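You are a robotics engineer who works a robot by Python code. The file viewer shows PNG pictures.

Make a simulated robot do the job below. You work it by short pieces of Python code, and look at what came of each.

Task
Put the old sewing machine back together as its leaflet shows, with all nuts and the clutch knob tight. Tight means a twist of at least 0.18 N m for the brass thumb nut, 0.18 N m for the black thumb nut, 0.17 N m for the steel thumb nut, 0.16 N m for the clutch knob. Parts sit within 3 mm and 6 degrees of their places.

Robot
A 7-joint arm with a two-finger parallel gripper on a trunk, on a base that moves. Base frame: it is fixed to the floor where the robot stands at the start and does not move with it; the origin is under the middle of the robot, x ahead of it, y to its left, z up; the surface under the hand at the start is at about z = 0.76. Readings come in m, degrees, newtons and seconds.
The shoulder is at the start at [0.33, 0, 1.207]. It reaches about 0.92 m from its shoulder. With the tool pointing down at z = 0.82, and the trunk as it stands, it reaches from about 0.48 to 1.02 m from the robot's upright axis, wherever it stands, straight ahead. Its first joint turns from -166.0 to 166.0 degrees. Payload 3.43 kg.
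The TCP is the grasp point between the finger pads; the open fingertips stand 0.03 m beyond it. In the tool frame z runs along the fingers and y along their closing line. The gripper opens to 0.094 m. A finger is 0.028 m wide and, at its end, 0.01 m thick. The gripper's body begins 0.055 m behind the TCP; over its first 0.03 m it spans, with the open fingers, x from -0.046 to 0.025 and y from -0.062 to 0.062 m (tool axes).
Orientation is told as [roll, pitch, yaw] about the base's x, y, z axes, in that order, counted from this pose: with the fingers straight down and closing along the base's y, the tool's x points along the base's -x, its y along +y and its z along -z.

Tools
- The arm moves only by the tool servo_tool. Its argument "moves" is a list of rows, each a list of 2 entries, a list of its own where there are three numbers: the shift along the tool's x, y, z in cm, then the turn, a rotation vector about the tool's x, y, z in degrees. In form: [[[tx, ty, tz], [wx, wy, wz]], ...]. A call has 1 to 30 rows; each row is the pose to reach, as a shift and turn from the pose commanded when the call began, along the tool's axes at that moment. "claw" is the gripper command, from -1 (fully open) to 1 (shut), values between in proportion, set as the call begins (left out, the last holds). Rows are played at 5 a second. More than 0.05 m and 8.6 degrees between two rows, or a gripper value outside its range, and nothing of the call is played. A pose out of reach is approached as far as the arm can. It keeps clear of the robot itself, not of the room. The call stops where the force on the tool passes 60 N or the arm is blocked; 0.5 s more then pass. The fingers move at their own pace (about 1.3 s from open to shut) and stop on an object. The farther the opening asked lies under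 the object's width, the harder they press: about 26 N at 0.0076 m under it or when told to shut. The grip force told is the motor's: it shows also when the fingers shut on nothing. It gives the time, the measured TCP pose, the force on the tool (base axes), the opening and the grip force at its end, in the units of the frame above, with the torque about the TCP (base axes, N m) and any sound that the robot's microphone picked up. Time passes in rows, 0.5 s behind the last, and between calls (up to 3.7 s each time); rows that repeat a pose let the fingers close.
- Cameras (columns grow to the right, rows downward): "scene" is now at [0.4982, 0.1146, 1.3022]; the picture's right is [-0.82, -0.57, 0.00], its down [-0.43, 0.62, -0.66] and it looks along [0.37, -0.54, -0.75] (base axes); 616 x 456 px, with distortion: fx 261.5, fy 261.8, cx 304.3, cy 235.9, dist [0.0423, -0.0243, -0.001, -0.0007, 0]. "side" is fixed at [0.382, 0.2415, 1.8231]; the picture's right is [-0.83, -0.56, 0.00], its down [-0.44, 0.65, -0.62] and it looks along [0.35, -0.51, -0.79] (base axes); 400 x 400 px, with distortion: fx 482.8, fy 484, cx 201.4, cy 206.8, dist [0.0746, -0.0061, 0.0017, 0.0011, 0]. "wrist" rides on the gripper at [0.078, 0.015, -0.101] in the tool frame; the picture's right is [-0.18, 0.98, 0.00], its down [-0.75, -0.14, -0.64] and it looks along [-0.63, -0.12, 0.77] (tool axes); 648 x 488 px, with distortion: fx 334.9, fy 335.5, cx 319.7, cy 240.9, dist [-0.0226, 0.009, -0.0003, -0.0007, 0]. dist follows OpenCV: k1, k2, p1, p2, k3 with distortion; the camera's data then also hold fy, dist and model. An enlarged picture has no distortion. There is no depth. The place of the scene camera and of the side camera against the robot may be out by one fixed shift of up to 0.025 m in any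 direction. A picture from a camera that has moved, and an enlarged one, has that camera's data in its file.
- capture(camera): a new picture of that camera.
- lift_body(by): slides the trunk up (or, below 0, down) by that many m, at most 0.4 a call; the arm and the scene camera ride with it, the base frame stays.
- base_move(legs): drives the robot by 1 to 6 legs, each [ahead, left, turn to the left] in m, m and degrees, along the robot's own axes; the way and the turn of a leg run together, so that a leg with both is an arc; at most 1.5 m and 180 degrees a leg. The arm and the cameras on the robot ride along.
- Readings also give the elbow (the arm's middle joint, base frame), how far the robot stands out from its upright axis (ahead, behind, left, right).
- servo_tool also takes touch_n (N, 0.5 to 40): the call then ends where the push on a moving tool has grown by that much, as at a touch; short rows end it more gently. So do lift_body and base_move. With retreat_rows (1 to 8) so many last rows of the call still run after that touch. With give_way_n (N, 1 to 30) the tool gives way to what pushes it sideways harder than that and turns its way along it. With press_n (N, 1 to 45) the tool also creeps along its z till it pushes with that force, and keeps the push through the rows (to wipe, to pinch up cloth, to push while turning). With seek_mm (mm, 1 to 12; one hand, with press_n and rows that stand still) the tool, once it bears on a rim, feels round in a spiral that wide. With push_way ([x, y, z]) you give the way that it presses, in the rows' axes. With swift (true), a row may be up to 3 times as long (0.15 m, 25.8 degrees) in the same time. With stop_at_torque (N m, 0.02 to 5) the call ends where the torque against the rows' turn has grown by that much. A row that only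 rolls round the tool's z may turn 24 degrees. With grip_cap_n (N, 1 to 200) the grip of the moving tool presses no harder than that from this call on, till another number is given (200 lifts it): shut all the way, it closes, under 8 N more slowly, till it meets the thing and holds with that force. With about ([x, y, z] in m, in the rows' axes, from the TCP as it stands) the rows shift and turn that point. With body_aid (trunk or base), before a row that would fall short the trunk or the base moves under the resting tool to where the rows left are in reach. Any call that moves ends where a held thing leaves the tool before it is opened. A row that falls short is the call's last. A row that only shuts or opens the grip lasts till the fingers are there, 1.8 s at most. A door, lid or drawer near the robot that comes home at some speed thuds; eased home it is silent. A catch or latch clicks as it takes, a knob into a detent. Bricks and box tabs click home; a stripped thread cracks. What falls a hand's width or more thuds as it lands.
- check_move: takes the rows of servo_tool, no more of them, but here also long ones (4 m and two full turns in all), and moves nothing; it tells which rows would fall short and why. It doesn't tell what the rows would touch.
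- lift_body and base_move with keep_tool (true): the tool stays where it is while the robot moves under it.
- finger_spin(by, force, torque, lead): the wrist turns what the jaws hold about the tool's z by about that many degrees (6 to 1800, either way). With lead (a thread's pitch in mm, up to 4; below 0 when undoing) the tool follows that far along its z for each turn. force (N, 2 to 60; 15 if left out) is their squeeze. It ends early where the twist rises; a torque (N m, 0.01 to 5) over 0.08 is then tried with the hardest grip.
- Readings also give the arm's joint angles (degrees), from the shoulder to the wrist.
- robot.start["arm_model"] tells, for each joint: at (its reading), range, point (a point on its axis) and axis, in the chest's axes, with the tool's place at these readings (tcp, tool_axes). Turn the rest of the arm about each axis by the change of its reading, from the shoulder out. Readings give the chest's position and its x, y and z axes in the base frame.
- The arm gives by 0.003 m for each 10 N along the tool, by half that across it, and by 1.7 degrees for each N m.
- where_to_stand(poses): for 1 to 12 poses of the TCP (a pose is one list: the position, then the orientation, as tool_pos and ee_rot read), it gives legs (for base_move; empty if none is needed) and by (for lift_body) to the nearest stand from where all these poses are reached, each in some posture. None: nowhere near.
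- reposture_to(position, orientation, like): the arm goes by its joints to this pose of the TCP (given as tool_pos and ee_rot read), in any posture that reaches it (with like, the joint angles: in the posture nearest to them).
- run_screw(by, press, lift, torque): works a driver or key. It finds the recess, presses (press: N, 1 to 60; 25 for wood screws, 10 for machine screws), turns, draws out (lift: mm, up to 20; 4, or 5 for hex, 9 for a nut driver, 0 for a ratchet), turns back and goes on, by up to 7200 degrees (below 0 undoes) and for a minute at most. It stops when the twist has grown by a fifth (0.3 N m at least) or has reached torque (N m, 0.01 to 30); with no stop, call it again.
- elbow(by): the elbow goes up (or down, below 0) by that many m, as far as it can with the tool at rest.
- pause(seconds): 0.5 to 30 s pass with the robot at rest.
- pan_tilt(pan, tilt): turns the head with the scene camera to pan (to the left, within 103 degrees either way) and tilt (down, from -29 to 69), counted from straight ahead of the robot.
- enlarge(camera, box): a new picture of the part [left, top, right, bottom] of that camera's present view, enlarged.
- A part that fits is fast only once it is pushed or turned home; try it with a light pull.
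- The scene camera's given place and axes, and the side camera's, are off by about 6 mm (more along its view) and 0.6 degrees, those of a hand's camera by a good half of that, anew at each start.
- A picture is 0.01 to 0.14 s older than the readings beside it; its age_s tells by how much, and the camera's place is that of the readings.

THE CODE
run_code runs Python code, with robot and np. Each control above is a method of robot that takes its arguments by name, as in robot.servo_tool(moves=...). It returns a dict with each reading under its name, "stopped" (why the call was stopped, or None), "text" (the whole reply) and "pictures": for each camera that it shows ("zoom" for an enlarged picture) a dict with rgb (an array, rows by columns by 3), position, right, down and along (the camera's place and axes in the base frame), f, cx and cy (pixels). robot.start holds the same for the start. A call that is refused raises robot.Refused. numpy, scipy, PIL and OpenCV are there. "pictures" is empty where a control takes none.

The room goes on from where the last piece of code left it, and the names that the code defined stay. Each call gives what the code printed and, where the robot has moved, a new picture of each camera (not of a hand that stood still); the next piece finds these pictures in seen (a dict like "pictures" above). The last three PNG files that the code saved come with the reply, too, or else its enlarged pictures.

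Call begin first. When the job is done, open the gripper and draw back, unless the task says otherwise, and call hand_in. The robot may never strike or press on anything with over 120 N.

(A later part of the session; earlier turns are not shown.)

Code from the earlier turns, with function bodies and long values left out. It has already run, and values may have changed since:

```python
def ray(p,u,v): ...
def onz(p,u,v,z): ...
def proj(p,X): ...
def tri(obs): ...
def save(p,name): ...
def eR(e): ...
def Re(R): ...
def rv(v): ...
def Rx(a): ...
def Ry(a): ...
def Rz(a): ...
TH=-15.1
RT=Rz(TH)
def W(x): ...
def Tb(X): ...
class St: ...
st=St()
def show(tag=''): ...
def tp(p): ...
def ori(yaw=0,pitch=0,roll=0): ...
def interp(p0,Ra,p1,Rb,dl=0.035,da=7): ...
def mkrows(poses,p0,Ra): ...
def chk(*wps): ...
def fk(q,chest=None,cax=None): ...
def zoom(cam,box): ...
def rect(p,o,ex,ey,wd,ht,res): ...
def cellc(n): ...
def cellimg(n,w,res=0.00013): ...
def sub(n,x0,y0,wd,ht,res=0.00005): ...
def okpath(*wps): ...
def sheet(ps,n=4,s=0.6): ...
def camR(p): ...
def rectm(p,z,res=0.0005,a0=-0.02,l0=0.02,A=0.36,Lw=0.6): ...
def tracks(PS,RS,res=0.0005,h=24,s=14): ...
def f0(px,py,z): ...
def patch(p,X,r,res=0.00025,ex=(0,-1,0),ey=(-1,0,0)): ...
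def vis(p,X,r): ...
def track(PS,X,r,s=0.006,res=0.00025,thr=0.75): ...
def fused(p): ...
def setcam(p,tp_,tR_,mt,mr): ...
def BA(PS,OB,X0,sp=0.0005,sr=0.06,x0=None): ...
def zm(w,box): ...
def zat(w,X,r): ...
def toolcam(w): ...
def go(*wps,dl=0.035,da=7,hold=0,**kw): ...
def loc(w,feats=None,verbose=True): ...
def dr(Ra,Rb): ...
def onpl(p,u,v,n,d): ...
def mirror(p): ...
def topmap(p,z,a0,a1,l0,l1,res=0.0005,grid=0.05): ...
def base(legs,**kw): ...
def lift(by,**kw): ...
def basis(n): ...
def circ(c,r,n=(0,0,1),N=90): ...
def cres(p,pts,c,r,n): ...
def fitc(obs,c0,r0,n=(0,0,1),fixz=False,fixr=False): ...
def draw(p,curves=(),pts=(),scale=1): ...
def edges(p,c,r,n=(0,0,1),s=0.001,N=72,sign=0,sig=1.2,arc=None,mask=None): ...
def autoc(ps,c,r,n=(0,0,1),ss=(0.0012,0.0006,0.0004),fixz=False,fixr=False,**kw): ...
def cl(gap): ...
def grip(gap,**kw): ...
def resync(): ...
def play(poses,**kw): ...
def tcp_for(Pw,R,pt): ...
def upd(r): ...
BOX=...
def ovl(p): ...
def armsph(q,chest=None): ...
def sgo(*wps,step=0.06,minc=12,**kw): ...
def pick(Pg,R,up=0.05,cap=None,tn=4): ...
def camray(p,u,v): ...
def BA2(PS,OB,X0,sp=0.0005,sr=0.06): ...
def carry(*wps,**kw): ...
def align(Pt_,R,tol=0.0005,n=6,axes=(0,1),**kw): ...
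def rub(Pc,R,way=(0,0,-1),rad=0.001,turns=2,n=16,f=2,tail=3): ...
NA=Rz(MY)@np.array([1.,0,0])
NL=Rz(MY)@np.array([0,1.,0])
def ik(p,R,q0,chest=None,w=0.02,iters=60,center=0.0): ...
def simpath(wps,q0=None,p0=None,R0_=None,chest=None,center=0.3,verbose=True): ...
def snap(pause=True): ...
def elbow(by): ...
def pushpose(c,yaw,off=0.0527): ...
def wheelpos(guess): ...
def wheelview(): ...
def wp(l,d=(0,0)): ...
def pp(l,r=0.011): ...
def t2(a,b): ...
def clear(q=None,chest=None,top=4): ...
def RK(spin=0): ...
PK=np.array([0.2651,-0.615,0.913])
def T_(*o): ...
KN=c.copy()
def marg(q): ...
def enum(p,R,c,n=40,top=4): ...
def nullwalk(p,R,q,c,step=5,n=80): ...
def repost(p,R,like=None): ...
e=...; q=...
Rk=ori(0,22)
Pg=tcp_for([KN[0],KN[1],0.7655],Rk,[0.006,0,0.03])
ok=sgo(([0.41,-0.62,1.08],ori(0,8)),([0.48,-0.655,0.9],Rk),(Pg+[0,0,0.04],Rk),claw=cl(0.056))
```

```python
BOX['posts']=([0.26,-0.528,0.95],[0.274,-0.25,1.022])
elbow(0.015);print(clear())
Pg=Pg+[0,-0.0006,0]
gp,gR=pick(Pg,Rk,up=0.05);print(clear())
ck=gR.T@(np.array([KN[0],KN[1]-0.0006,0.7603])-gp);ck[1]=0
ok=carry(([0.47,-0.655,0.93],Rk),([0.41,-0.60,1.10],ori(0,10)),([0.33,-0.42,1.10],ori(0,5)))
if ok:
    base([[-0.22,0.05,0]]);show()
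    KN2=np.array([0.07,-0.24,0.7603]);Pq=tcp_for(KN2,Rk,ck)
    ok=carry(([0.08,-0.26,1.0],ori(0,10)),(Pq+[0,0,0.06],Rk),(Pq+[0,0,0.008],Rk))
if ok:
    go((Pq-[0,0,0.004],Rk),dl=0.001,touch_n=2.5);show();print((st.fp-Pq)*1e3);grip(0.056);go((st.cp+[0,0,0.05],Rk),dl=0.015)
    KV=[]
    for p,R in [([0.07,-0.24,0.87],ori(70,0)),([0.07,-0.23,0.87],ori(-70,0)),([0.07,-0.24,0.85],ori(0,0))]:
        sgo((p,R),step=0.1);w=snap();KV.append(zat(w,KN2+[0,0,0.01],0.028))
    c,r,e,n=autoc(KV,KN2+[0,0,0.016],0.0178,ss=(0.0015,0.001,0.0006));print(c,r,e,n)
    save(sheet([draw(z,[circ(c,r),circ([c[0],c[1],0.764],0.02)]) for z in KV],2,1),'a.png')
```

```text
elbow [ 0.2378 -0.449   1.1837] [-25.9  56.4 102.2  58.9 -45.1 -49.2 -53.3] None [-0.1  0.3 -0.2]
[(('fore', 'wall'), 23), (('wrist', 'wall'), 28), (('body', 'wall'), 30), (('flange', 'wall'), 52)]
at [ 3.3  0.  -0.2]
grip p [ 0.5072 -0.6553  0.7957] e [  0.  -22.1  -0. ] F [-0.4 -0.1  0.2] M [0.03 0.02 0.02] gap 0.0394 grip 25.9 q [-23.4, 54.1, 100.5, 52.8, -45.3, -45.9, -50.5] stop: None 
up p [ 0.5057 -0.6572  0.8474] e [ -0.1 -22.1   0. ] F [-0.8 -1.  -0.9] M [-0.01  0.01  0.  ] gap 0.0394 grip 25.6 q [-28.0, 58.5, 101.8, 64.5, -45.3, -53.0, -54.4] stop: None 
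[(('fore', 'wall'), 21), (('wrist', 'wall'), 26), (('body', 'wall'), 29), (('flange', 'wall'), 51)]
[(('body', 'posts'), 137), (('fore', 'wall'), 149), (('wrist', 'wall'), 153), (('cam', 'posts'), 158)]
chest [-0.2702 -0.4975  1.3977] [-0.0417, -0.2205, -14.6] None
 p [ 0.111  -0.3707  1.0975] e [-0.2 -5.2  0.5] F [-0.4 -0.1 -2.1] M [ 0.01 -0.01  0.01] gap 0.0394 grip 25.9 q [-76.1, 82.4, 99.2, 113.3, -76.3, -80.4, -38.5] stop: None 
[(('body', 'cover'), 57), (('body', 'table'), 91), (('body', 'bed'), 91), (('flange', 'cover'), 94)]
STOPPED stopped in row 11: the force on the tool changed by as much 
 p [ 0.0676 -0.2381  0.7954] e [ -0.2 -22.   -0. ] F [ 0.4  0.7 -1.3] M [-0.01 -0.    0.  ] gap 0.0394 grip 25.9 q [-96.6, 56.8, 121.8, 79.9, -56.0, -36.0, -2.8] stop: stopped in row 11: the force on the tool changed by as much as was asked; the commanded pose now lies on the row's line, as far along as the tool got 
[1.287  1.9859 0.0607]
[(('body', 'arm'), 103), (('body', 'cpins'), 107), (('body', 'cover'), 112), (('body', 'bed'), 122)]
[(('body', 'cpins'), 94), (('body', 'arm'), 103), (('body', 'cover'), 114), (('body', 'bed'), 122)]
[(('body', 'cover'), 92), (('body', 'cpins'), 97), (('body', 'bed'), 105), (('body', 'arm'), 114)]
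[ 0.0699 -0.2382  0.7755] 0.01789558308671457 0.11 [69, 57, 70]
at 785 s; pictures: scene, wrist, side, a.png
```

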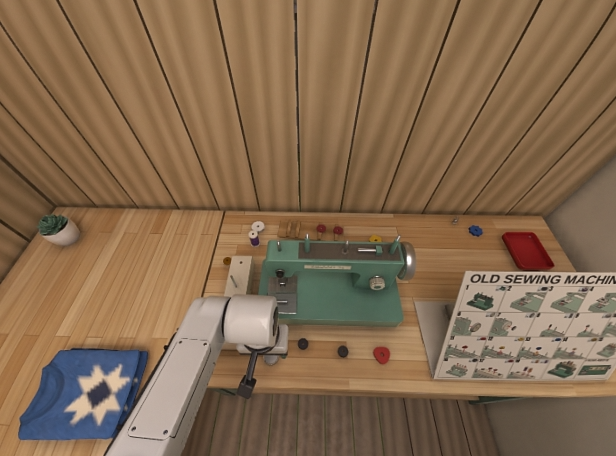

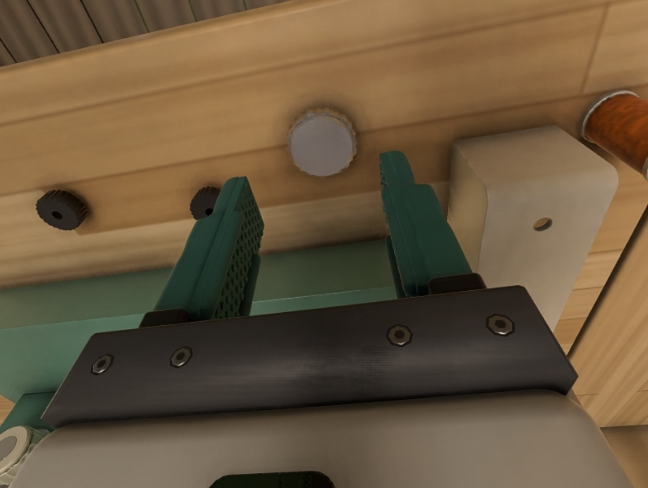

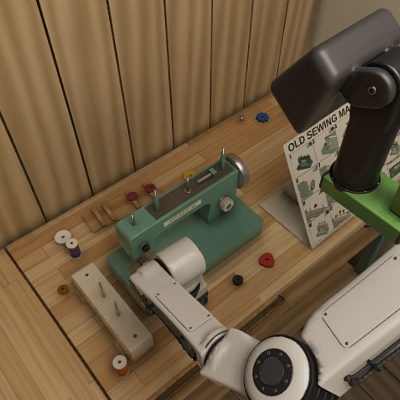

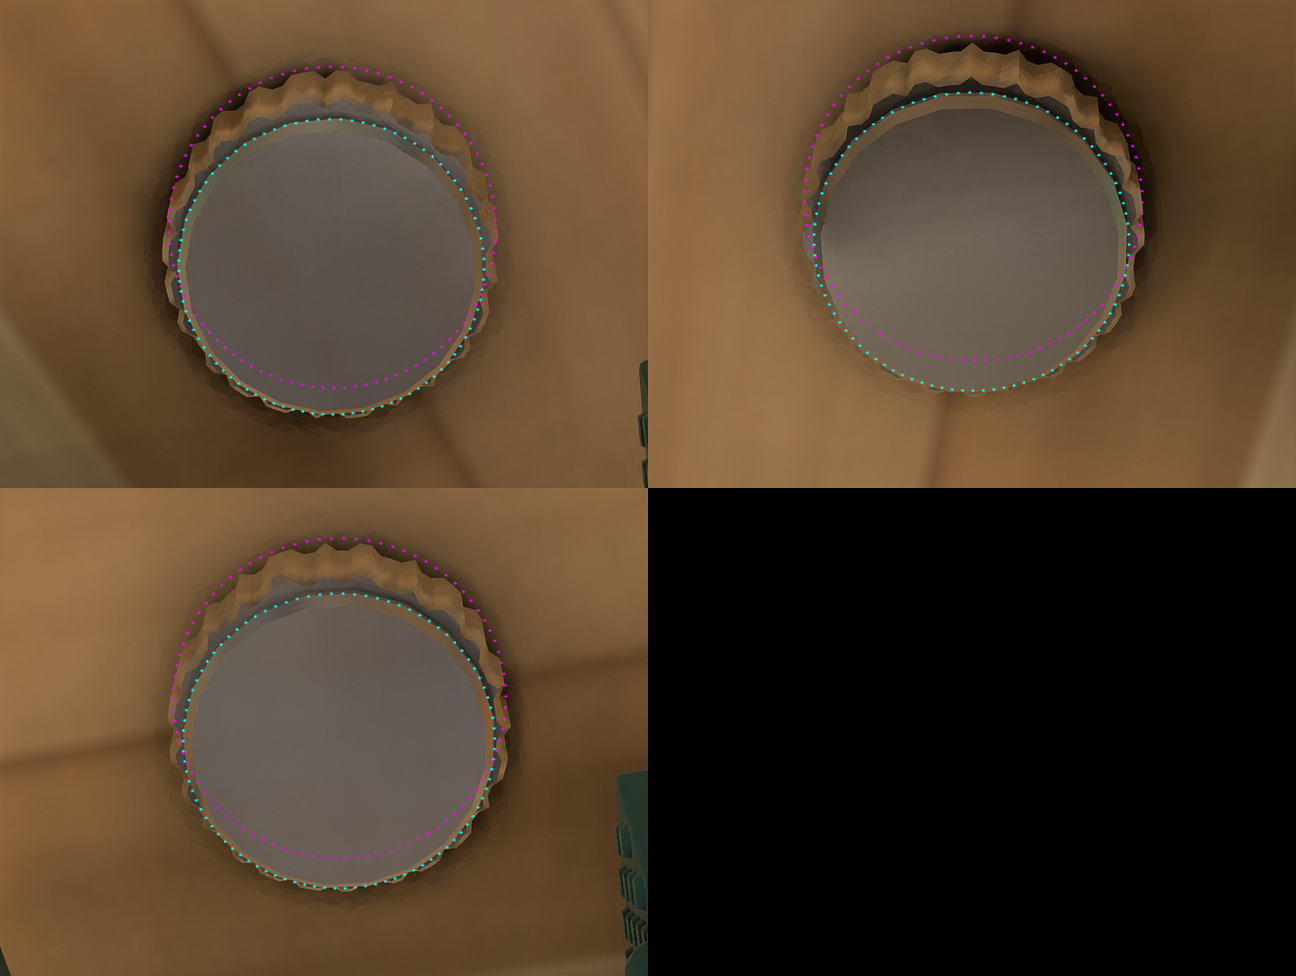

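```python
KN2=c.copy();R_=ori(0,0);Pg=np.array([KN2[0],KN2[1],0.7938])
for dz in (0.035,0.028,0.022): go((Pg+[0,0,dz],R_))
go((Pg+[0,0,0.002],R_),dl=0.004,touch_n=4);align(Pg,R_,tol=0.0005,n=8)
grip(None);show();gp,gR=st.fp.copy(),st.fR.copy();go((st.cp+[0,0,0.06],None),dl=0.012)
ct=gR.T@(KN2-gp);print(ct)
w=snap();z=toolcam(zat(w,st.fp+st.fR@ct,0.028))
res=autoc([z],ct,0.0179,[0,0,-1],fixz=True,fixr=True,ss=(0.001,0.0006));print(res)
save(draw(z,[circ(res[0],0.0179),circ(res[0]+[0,0,0.0095],0.02)],scale=1.5),'a.png')
for c_ in ([-0.19,-0.89,1.40],[-0.17,-0.87,1.40],[-0.21,-0.88,1.40]):
    c_=np.array(c_);print(c_)
    q,e=ik([0.25,-0.68,1.12],ori(0,0),[-40,80,95,95,-78,-88,-30],c_,center=0.3);print(q.round(0))
    simpath([([0.28,-0.66,1.12],RK(0)@Ry(0)if False else Rx(45)@ori(-45,0)),([0.30,-0.64,1.07],Rx(70)@ori(-90,0)),([0.29,-0.64,1.0],Rx(82)@ori(-90,0)),([0.2651,-0.64,0.913],RK(0)),(PK,RK(0)),(PK,RK(100))],q,chest=c_)
```

```text
align 7 [0.1 0.4 0.2]
 p [ 0.0701 -0.24    0.7937] e [ 0.1 -0.3 -0.2] F [-1.4 -0.2  1.1] M [0.   0.02 0.02] gap 0.0391 grip 25.5 q [-85.3, 53.8, 110.6, 70.7, -58.4, -62.2, 0.6] stop: None 
[0.0007 0.0007 0.0181]
(array([0.0005, 0.0003, 0.0181]), 0.0179, 0.133, [62])
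[-0.19 -0.89  1.4 ]
[-73.  85.  96.  92. -84. -84. -19.]
[ 0.28 -0.66  1.12] [-52.  97. 114.  93. -62. -96.   1.] err 0.0 [(('body', 'leaf'), 125), (('upper', 'rwall'), 159), (('flange', 'leaf'), 163)]
[ 0.3  -0.64  1.07] [ -38.   90.  128.   79.  -48. -105.   40.] err 0.0 [(('body', 'leaf'), 82), (('flange', 'leaf'), 103), (('wrist', 'leaf'), 104)]
[ 0.29 -0.64  1.  ] [ -32.   77.  132.   66.  -37. -110.   38.] err 0.0 [(('body', 'leaf'), 47), (('wrist', 'leaf'), 51), (('flange', 'leaf'), 64)]
[ 0.265 -0.64   0.913] [ -28.   60.  127.   46.  -21. -109.   40.] err 0.0 [(('fore0', 'leaf'), 32), (('fore', 'leaf'), 42), (('body', 'prop1'), 54)]
[ 0.265 -0.615  0.913] [ -31.   59.  125.   46.  -16. -107.   42.] err 0.0 [(('fore0', 'leaf'), 32), (('fore', 'leaf'), 38), (('body', 'prop1'), 50)]
[ 0.265 -0.615  0.913] [ -31.   59.  125.   46.  -16. -107.  142.] err 0.0 [(('fore0', 'leaf'), 31), (('fore', 'leaf'), 38), (('body', 'prop1'), 59)]
[-0.17 -0.87  1.4 ]
[-74.  85.  97.  98. -84. -84. -24.]
[ 0.28 -0.66  1.12] [-51.  98. 116.  98. -64. -97.  -3.] err 0.0 [(('body', 'leaf'), 125), (('flange', 'leaf'), 163), (('fore', 'wall'), 171)]
[ 0.3  -0.64  1.07] [ -36.   91.  131.   84.  -52. -106.   35.] err 0.0 [(('body', 'leaf'), 82), (('flange', 'leaf'), 103), (('wrist', 'leaf'), 104)]
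[ 0.29 -0.64  1.  ] [ -30.   78.  135.   70.  -42. -112.   33.] err 0.0 [(('body', 'leaf'), 47), (('wrist', 'leaf'), 50), (('flange', 'leaf'), 64)]
[ 0.265 -0.64   0.913] [ -27.   61.  132.   51.  -28. -112.   35.] err 0.0 [(('fore0', 'leaf'), 37), (('body', 'prop1'), 54), (('fore', 'leaf'), 55)]
[ 0.265 -0.615  0.913] [ -30.   61.  131.   52.  -23. -111.   37.] err 0.0 [(('fore0', 'leaf'), 35), (('body', 'prop1'), 50), (('fore', 'leaf'), 51)]
[ 0.265 -0.615  0.913] [ -30.   61.  131.   52.  -23. -111.  137.] err 0.0 [(('fore0', 'leaf'), 35), (('fore', 'leaf'), 50), (('body', 'prop1'), 59)]
[-0.21 -0.88  1.4 ]
[-70.  84.  95.  89. -84. -84. -19.]
[ 0.28 -0.66  1.12] [-49.  96. 114.  89. -63. -96.   3.] err 0.0 [(('body', 'leaf'), 125), (('flange', 'leaf'), 163), (('upper', 'rwall'), 169)]
[ 0.3  -0.64  1.07] [ -35.   89.  127.   75.  -48. -104.   42.] err 0.0 [(('body', 'leaf'), 82), (('flange', 'leaf'), 103), (('wrist', 'leaf'), 104)]
[ 0.29 -0.64  1.  ] [ -29.   76.  130.   61.  -36. -109.   41.] err 0.0 [(('body', 'leaf'), 47), (('wrist', 'leaf'), 51), (('flange', 'leaf'), 64)]
[ 0.265 -0.64   0.913] [ -23.   58.  123.   39.  -19. -106.   43.] err 0.0 [(('fore0', 'leaf'), 31), (('fore', 'leaf'), 35), (('body', 'prop1'), 54)]
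[ 0.265 -0.615  0.913] [ -26.   58.  121.   39.  -15. -105.   44.] err 0.0 [(('fore0', 'leaf'), 31), (('fore', 'leaf'), 31), (('body', 'prop1'), 50)]
[ 0.265 -0.615  0.913] [ -27.   57.  120.   39.  -14. -105.  145.] err 0.0 [(('fore', 'leaf'), 30), (('fore0', 'leaf'), 30), (('body', 'prop1'), 59)]
at 795 s; pictures: scene, wrist, side, a.png
```

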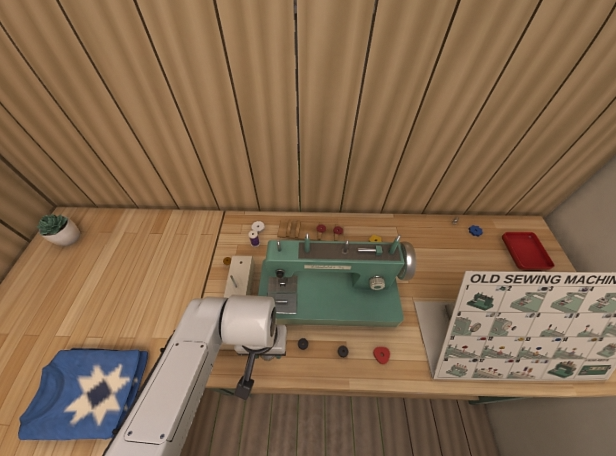

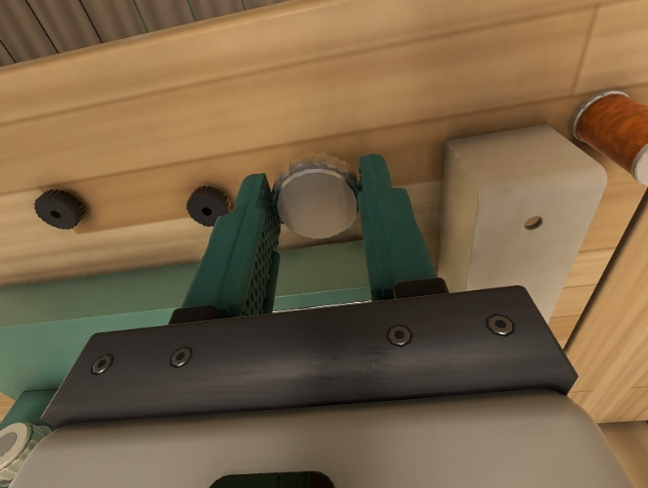

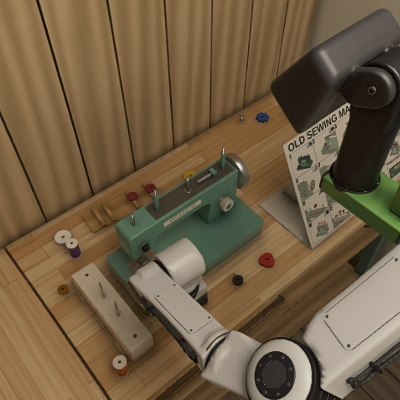

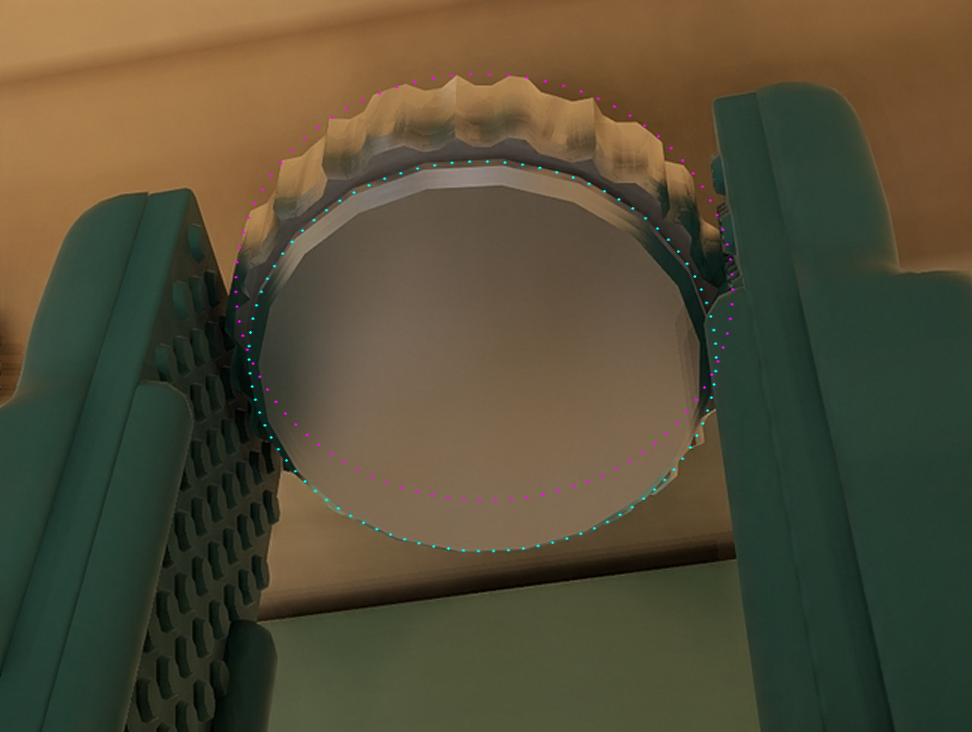

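```python
ck=np.array([0.0005,0.0002,0.0333])
def basepose():
    x,y,h=st.r['robot x, y, heading'];return Tb([x,y,0])[:2],h-TH
def basego(a,l,h=None,**kw):
    p,h0=basepose();d=Rz(-h0)@np.array([a-p[0],l-p[1],0]);legs=[]
    if np.linalg.norm(d)>0.008: legs.append([round(float(d[0]),3),round(float(d[1]),3),0])
    if h is not None and abs(h-h0)>0.8: legs.append([0,0,round(float(h-h0),1)])
    if legs: base(legs,**kw)
    print('axis',basepose())
ok=carry(([0.07,-0.26,1.0],ori(0,0)),([0.05,-0.3,1.13],ori(0,0)))
basego(-0.60,-0.70,-30);show();print(clear())
basego(-0.476,-0.722);show();print(clear())
robot.pan_tilt(pan=25,tilt=60)
```

```text
[(('body', 'posts'), 238), (('flange', 'posts'), 271), (('body', 'arm'), 273), (('flange', 'arm'), 308)]
chest [-0.3134 -0.8568  1.3954] [-0.0897, -0.4045, -45.3] None
axis (array([-0.5976, -0.69  ]), -30.199999999999996)
 p [ 0.0583 -0.8504  1.1309] e [  0.   -0.2 -30.6] F [ 0.6 -0.2 -0.6] M [-0.03 -0.02 -0.04] gap 0.0391 grip 25.2 q [-90.1, 79.3, 92.1, 116.9, -79.4, -92.7, -26.0] stop: None 
[(('body', 'leaf'), 182), (('upper', 'rwall'), 193), (('body', 'rwall'), 211), (('flange', 'leaf'), 214)]
chest [-0.1928 -0.8888  1.3948] [0.0155, -0.464, -45.3] None
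axis (array([-0.4805, -0.72  ]), -30.199999999999996)
 p [ 0.1785 -0.8828  1.1291] e [ -0.   -0.2 -30.7] F [ 1.1  0.2 -0.6] M [-0.01 -0.04 -0.02] gap 0.0391 grip 26.1 q [-90.1, 79.3, 92.1, 116.9, -79.4, -92.7, -26.0] stop: None 
[(('body', 'leaf'), 157), (('upper', 'rwall'), 161), (('body', 'rwall'), 178), (('wrist', 'rwall'), 182)]
at 805 s; pictures: scene, wrist, side
```

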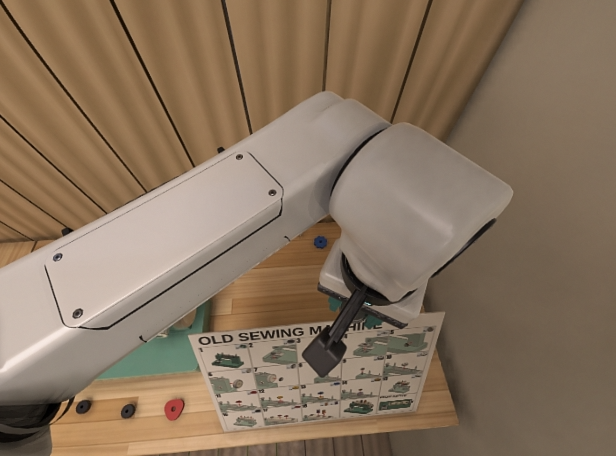

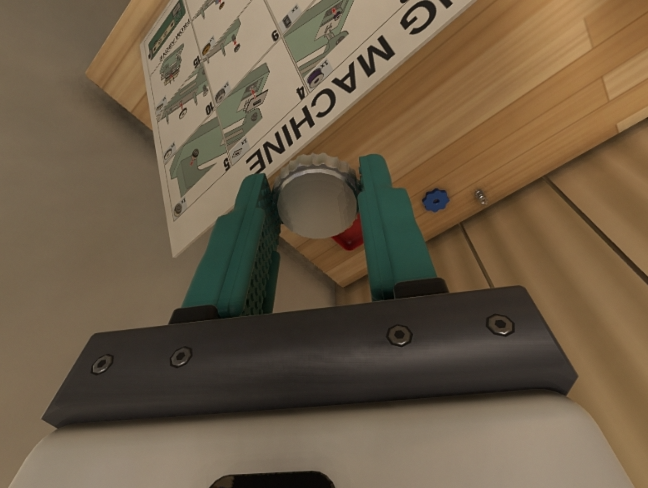

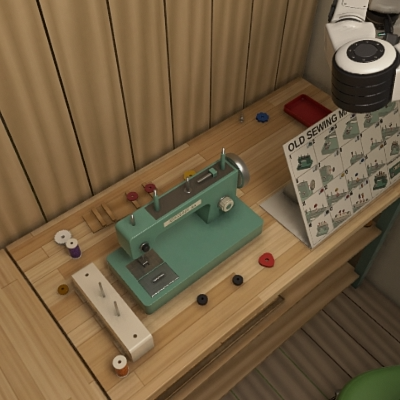

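```python
wps=[([0.29,-0.72,1.11],ori(-60,0)),([0.30,-0.68,1.07],Rx(35)@ori(-90,0)),([0.30,-0.66,1.02],Rx(65)@ori(-90,0))]
for wp_ in wps:
    ok=sgo(wp_,step=0.05,minc=20);show();print(Tb(st.r['elbow']))
    if not ok: break
```

```text
[(('body', 'leaf'), 158), (('upper', 'rwall'), 163), (('cam', 'leaf'), 189), (('fore', 'wall'), 191)]
 p [ 0.2915 -0.7194  1.1126] e [  0.3   0.1 -60. ] F [ 0.5  0.2 -1.1] M [-0.01 -0.    0.01] gap 0.0391 grip 25.7 q [-94.8, 81.1, 92.3, 86.3, -80.9, -87.0, 38.1] stop: None 
[-0.0029 -0.5746  1.3383]
[(('body', 'leaf'), 110), (('flange', 'leaf'), 143), (('upper', 'rwall'), 162), (('fore', 'wall'), 166)]
 p [ 0.2998 -0.6818  1.069 ] e [  0.   35.  -90.2] F [-0.7 -1.  -1.3] M [-0.05 -0.   -0.01] gap 0.0391 grip 26.0 q [-84.5, 82.6, 101.7, 86.4, -54.2, -97.9, 55.7] stop: None 
[ 0.0481 -0.6109  1.3408]
[(('body', 'leaf'), 60), (('wrist', 'leaf'), 82), (('flange', 'leaf'), 83), (('body', 'wheel'), 151)]
 p [ 0.3003 -0.6597  1.0196] e [  0.5  65.1 -89.8] F [ 1.   0.9 -0.9] M [-0.   -0.03 -0.02] gap 0.0391 grip 25.5 q [-71.7, 78.7, 116.5, 76.6, -36.3, -107.8, 45.8] stop: None 
[ 0.0975 -0.6751  1.3054]
at 814 s; pictures: scene, wrist, side
```

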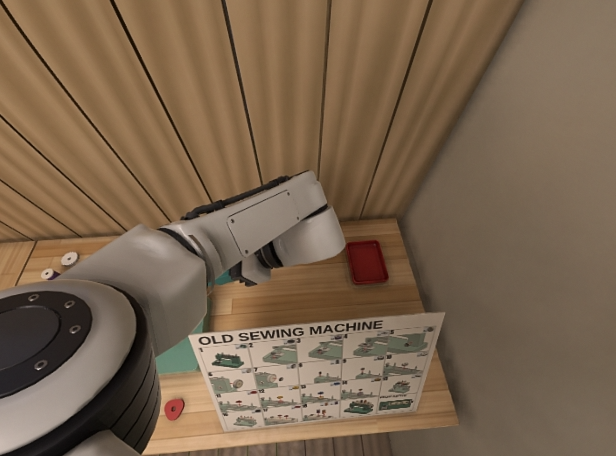

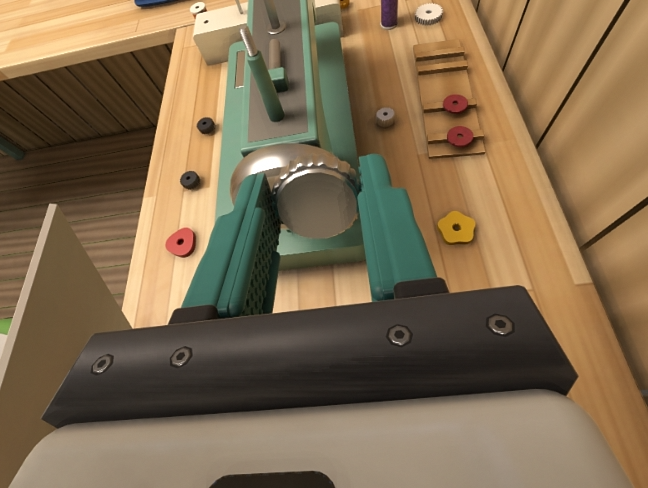

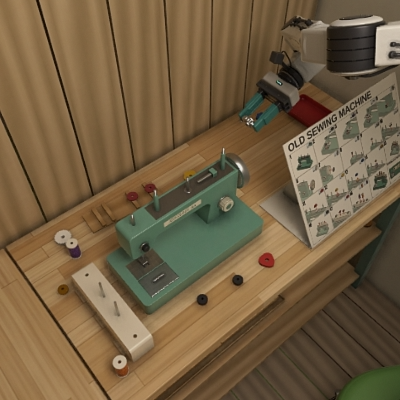

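```python
wps=[([0.285,-0.665,0.96],Rx(80)@ori(-90,0)),([0.272,-0.67,0.925],RK(0)),([0.2645,-0.67,0.913],RK(0))]
for wp_ in wps:
    ok=sgo(wp_,step=0.025,minc=18);show();print(Tb(st.r['elbow']))
    if not ok: break
if ok:
    w=snap();za=zat(w,[0.2651,-0.583,0.913],0.02);zb=zat(w,[0.2651,-0.578,0.913],0.055)
    print(autoc([zb],[0.2655,-0.5778,0.9124],0.0396,NL,fixz=True,fixr=True,arc=([0,0,1],-0.2)))
    save(draw(za,[circ([0.2650,-0.5878,0.913],0.0028,NL,30),circ([0.2651,-0.5778,0.9124],0.0078,NL,50)],scale=1.5),'a.png')
```

```text
[(('wrist', 'leaf'), 53), (('body', 'leaf'), 55), (('flange', 'leaf'), 62), (('fore0', 'leaf'), 93)]
 p [ 0.2839 -0.6656  0.9618] e [ -0.3  80.3 -90.4] F [ 0.5 -0.2 -1.3] M [-0.05 -0.02  0.02] gap 0.0391 grip 25.9 q [-62.7, 69.2, 123.3, 62.7, -27.6, -112.0, 41.7] stop: None 
[ 0.1057 -0.7309  1.2431]
[(('fore0', 'leaf'), 39), (('fore', 'leaf'), 54), (('body', 'leaf'), 71), (('body', 'prop1'), 78)]
 p [ 0.2749 -0.6707  0.9251] e [178.2  89.8  88. ] F [ 0.5  0.4 -0.9] M [-0.01 -0.   -0.02] gap 0.0391 grip 25.7 q [-55.1, 61.1, 125.1, 47.4, -22.1, -112.4, 41.2] stop: None 
[ 0.1008 -0.7855  1.1982]
[(('fore0', 'leaf'), 29), (('fore', 'leaf'), 43), (('body', 'prop1'), 67), (('body', 'leaf'), 70)]
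 p [ 0.2661 -0.6708  0.9127] e [-174.7   89.8   95.3] F [ 0.2  0.1 -0.5] M [-0.03  0.03 -0.01] gap 0.0391 grip 26.0 q [-54.9, 59.4, 125.0, 45.9, -21.5, -111.8, 40.4] stop: None 
[ 0.0979 -0.7853  1.1871]
(array([ 0.2661, -0.5778,  0.912 ]), 0.0396, 0.075, [36])
at 819 s; pictures: scene, wrist, side, a.png
```

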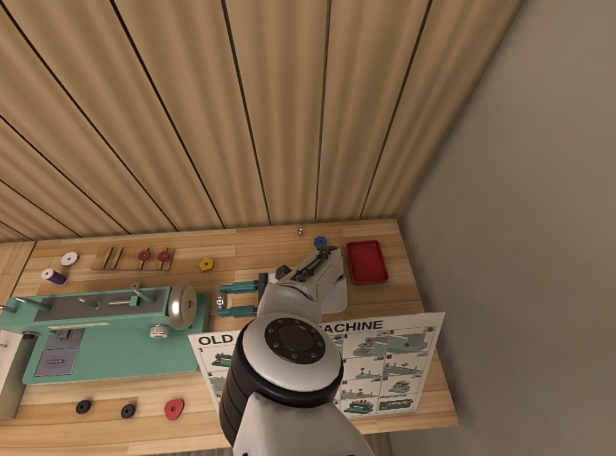

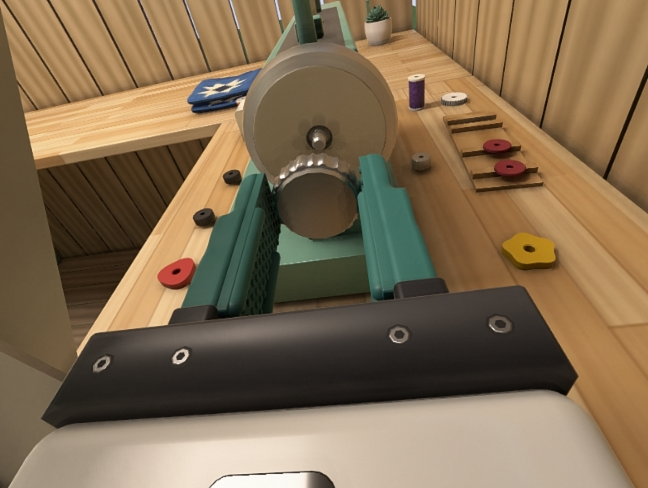

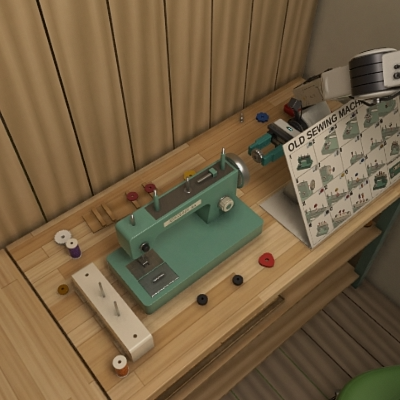

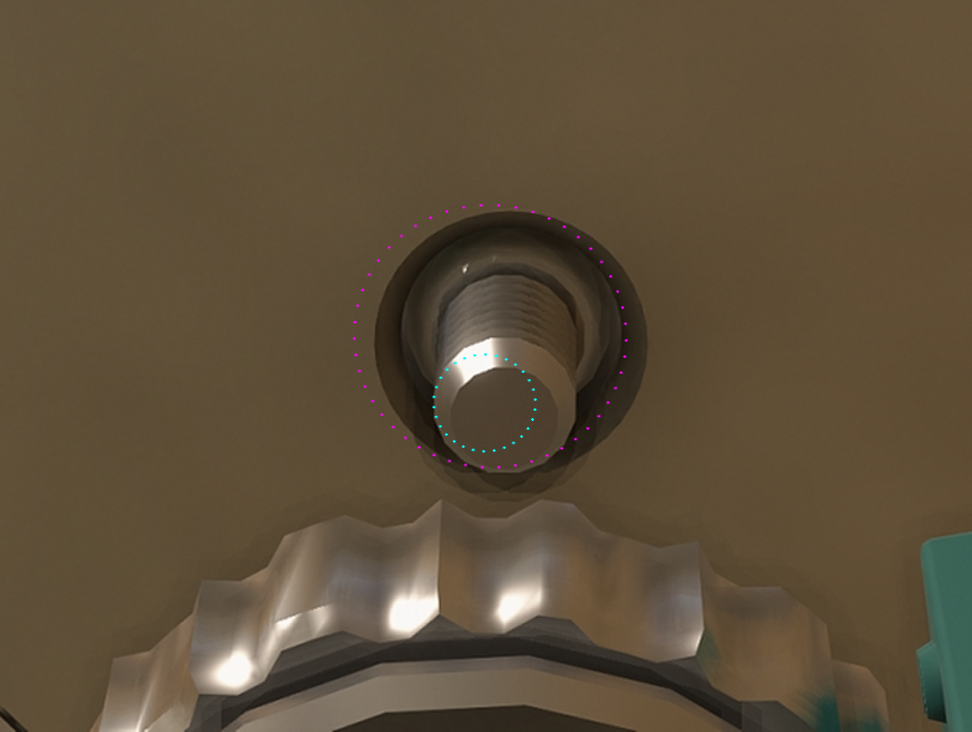

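```python
ZT=[za]
for sp in (90,45,-15):
    go(([0.2655,-0.668,0.9126],RK(sp)),da=12);w=snap();ZT.append(zat(w,[0.2655,-0.583,0.913],0.02));print(st.q,clear()[:2])
save(sheet([draw(z,[circ([0.2660,-0.5878,0.9125],0.0028,NL,30)]) for z in ZT],2,1),'a.png')
for z in ZT: print(autoc([z],[0.2660,-0.5878,0.9125],0.0028,NL,fixz=True,fixr=True,ss=(0.0009,0.0005)))
```

```text
[ -50.2   62.7  136.5   43.9  -36.5 -107.5  125.4] [(('fore0', 'leaf'), 40), (('fore', 'leaf'), 53)]
[ -52.1   61.3  131.8   44.2  -30.5 -108.9   82.4] [(('fore0', 'leaf'), 37), (('fore', 'leaf'), 50)]
[ -56.    58.7  123.1   46.5  -18.4 -112.1   26.4] [(('fore0', 'leaf'), 27), (('fore', 'leaf'), 40)]
(array([ 0.266 , -0.5878,  0.9121]), 0.0028, 0.115, [58])
(array([ 0.266 , -0.5878,  0.9126]), 0.0028, 0.117, [59])
(array([ 0.2667, -0.5878,  0.9122]), 0.0028, 0.139, [37])
(array([ 0.266 , -0.5878,  0.9123]), 0.0028, 0.128, [40])
at 826 s; pictures: scene, wrist, side, a.png
```

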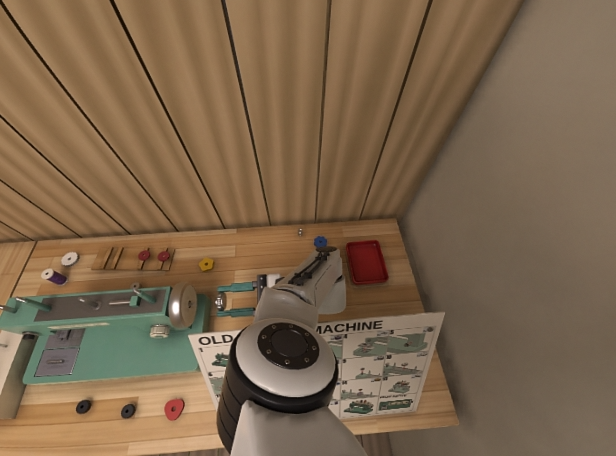

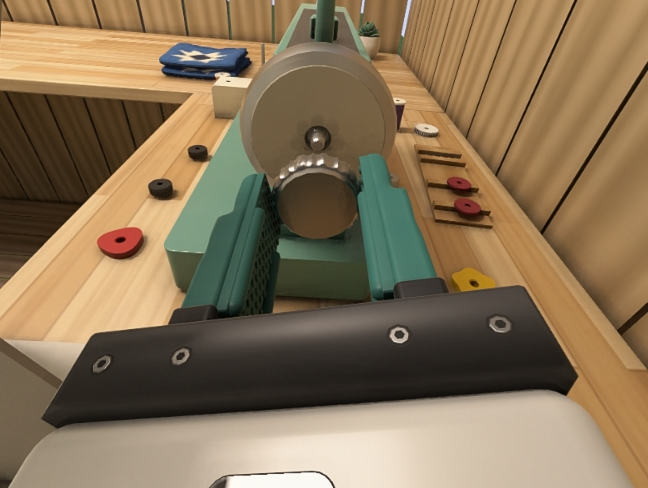

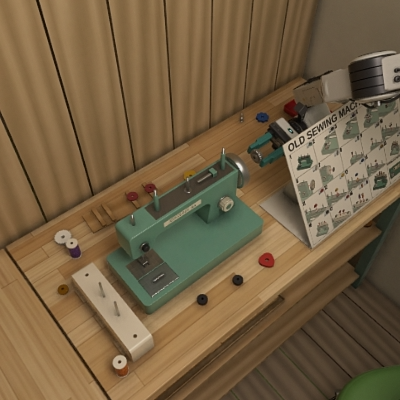

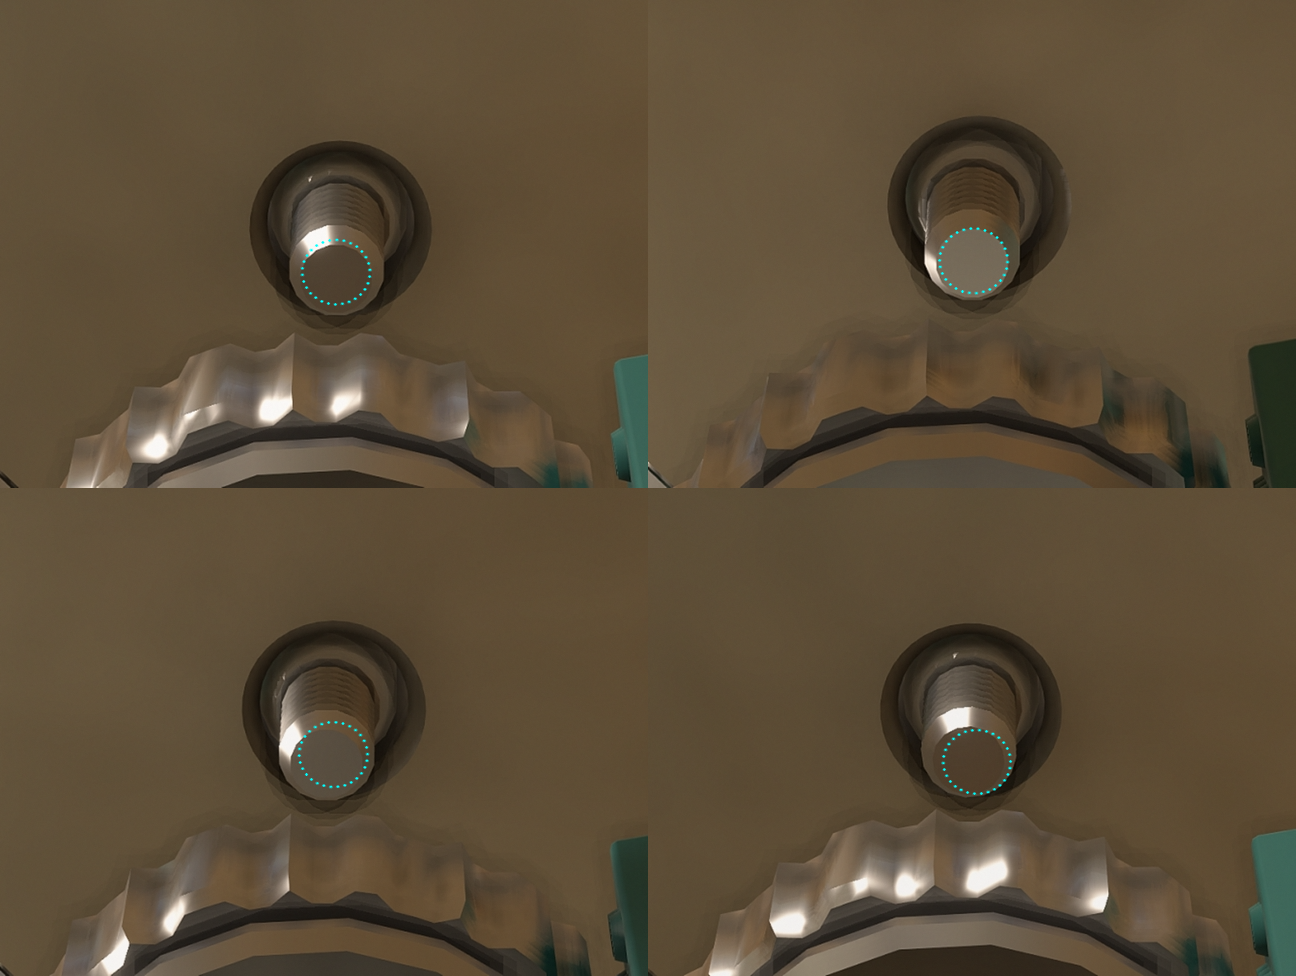

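```python
TIP=np.array([0.2658,-0.5878,0.9125])
def kp(d,sp): 
    "tool pose with the knob's hub face d beyond the thread's tip"
    R=RK(sp);return tcp_for(TIP+NL*d,R,ck),R
def kst():
    e=st.fp+st.fR@ck-TIP;return (np.array([e@NA,e[2],e@NL])*1e3).round(1)
for d in (-0.03,-0.02,-0.012,-0.007,-0.004):
    go(kp(d,-10),touch_n=3);print(kst(),dr(st.fR,RK(-10)).round(2))
go(kp(0.005,-10),dl=0.0007,touch_n=3);print(kst());show();print(clear())
```

```text
[ -0.7  -0.1 -29.7] [ 0.03 -0.16 -0.07]
[ -0.1   0.7 -18.8] [ 0.01 -0.11  0.01]
[ -1.5   0.1 -10.7] [ 0.06 -0.18 -0.16]
[-0.9  1.3 -6.7] [ 0.04 -0.2   0.  ]
[-0.1 -0.8 -4.3] [ 0.07 -0.15 -0.02]
[ 0.6 -0.4  3.6]
 p [ 0.2661 -0.6188  0.9104] e [90.9 79.8  0.5] F [-0.8 -1.3  1.2] M [ 0.05 -0.01  0.04] gap 0.0391 grip 25.7 q [-60.1, 59.4, 125.2, 44.8, -17.4, -107.1, 31.8] stop: None 
[(('fore0', 'leaf'), 30), (('fore', 'leaf'), 38), (('body', 'prop1'), 48), (('cam', 'leaf'), 58)]
at 832 s; pictures: scene, wrist, side
```

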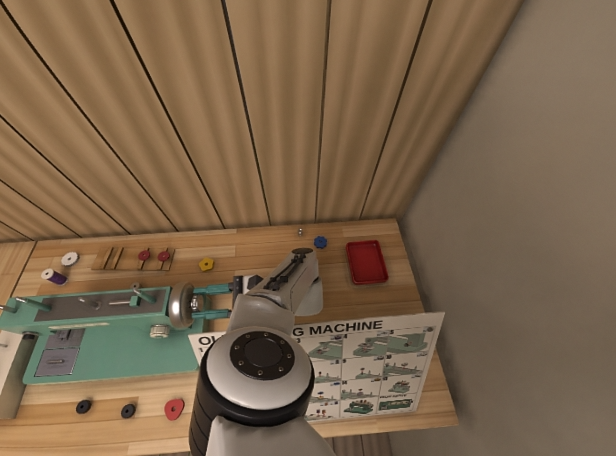

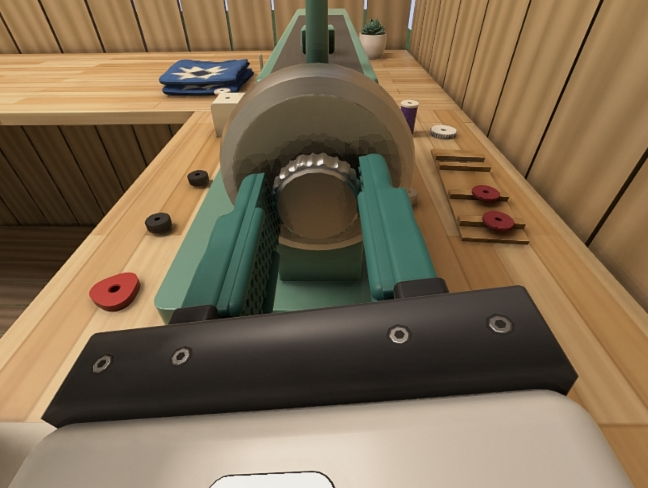

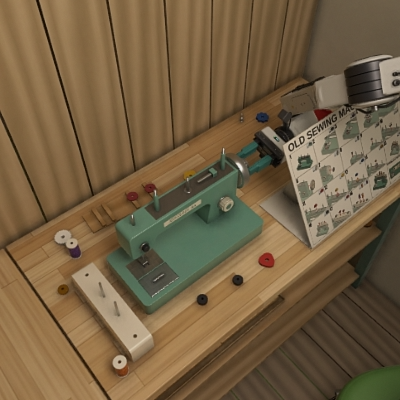

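```python
import inspect
w=snap();save(w['rgb'],'a.png')
s=tp(robot.capture(camera='scene')['pictures']['scene']);save(s['rgb'],'b.png')
show();print(kst(),clear())
```

```text
 p [ 0.2661 -0.6188  0.9103] e [91.2 79.8  0.7] F [-1.1 -0.8  0.7] M [ 0.04 -0.02  0.03] gap 0.0391 grip 25.7 q [-60.0, 59.4, 125.2, 44.8, -17.4, -107.1, 31.8] stop: None 
[ 0.6 -0.4  3.6] [(('fore0', 'leaf'), 30), (('fore', 'leaf'), 38), (('body', 'prop1'), 49), (('cam', 'leaf'), 59)]
at 833 s; pictures: scene, wrist, side, a.png, b.png
```

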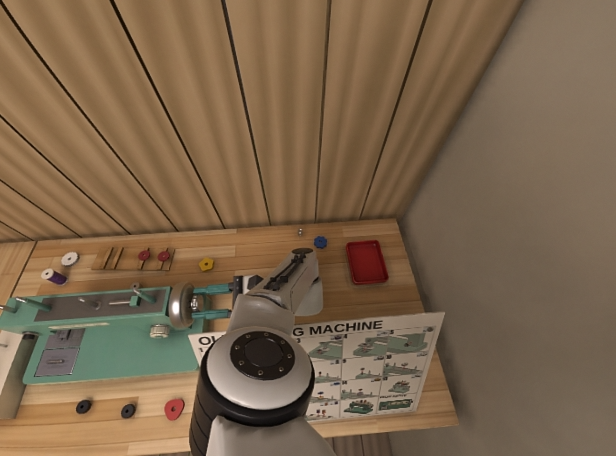

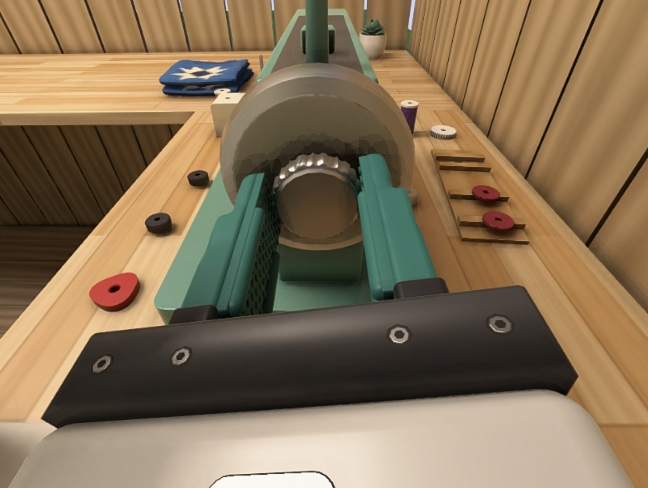

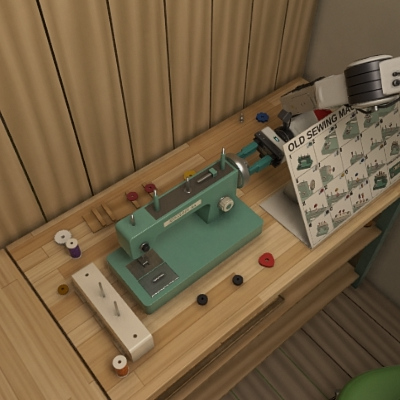

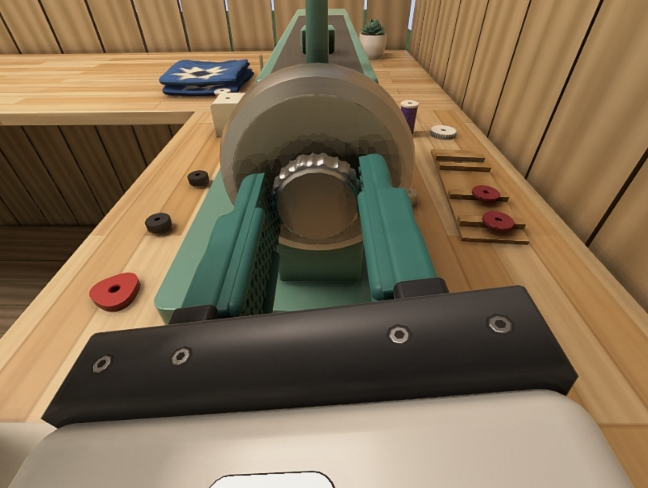

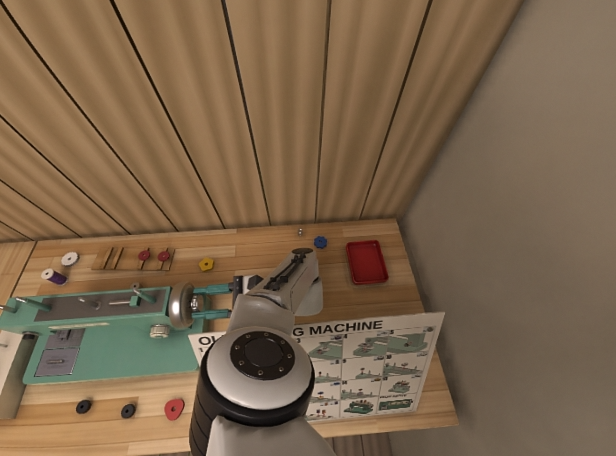

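```python
st.filt=False
r=go(kp(0.0075,-10),dl=0.0005,touch_n=3);print(kst());show()
```

```text
STOPPED stopped in row 6: the force on the tool changed by as much a
[-1.1  0.5  6.4]
 p [ 0.2654 -0.616   0.9115] e [91.  80.2  0.5] F [-0.9  0.1  1.7] M [ 0.05 -0.02  0.02] gap 0.0391 grip 25.5 q [-60.4, 59.6, 125.5, 45.0, -17.4, -107.0, 32.2] stop: stopped in row 6: the force on the tool changed by as much as was asked; the commanded pose now lies on the row's line, as far along as the tool got
at 834 s; pictures: scene, wrist, side
```

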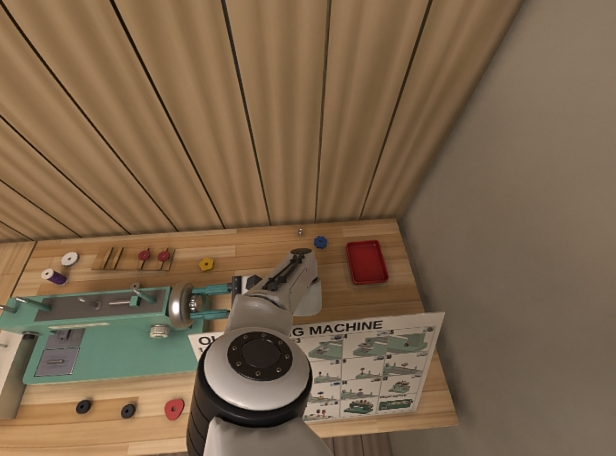

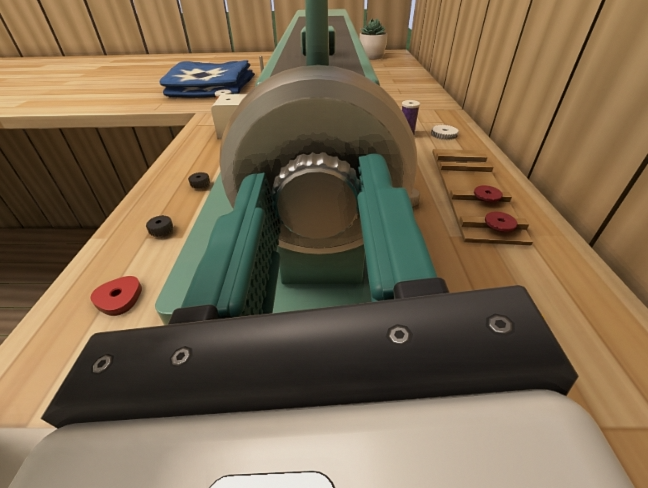

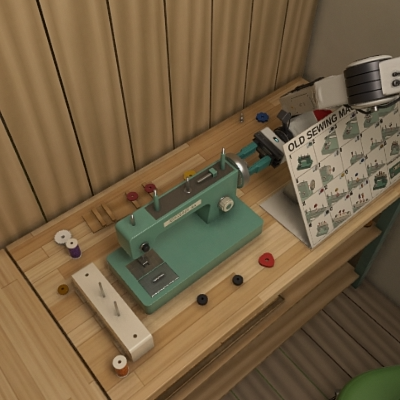

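```python
def kturn(s0,s1,step=8,**kw):
    d=(st.cp+st.cR@ck-TIP)@NL
    n=int(np.ceil(abs(s1-s0)/step))
    r=play([kp(d,s0+(s1-s0)*(i+1)/n) for i in range(n)],**kw)
    return r
def kspin():
    M=RK(0).T@st.fR;return np.degrees(np.arctan2(M[1,0],M[0,0]))
r=kturn(-10,45,press_n=3,stop_at_torque=0.15);print(kst(),kspin(),clear());show();print(r['text'])
```

```text
[0.  0.6 6.3] 44.68947056786707 [(('fore0', 'leaf'), 37), (('fore', 'leaf'), 45), (('body', 'prop1'), 63), (('body', 'leaf'), 67)]
 p [ 0.2658 -0.6158  0.9115] e [-89.7  45.3 179.8] F [-4.7 -4.3  2.1] M [ 0.08 -0.05  0.26] gap 0.0391 grip 25.5 q [-57.7, 61.3, 131.4, 43.2, -25.5, -104.8, 84.1] stop: None 
time_s: 836.0
tool_pos: [0.7632, -0.5578, 0.9115]
ee_rot: [-89.7, 45.3, 164.7]
contact_force: [-5.6, -2.9, 2.1]
moment: [0.06, -0.07, 0.26]
finger_gap: 0.0391
grip_force: 25.5
joint angles: [-57.7, 61.3, 131.4, 43.2, -25.5, -104.8, 84.1]
elbow: [0.5583, -0.662, 1.195]
joints allow a turn about the tool's z of: [90.0, -290.0]
trunk travel left (down, up): [-0.591, 0.019]
robot x, y, heading: [0.0164, -0.4677, -45.2]
stands out: [0.794, 0.45, 0.508, 0.316]
chest position: [0.2474, -0.7008, 1.3966]
chest axes: [[0.7053, -0.7089, -0.0001], [0.7089, 0.7053, 0.0], [0.0, -0.0001, 1.0]]
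head pan, tilt: [25.0, 59.9]
at 836 s; pictures: scene, wrist, side
```

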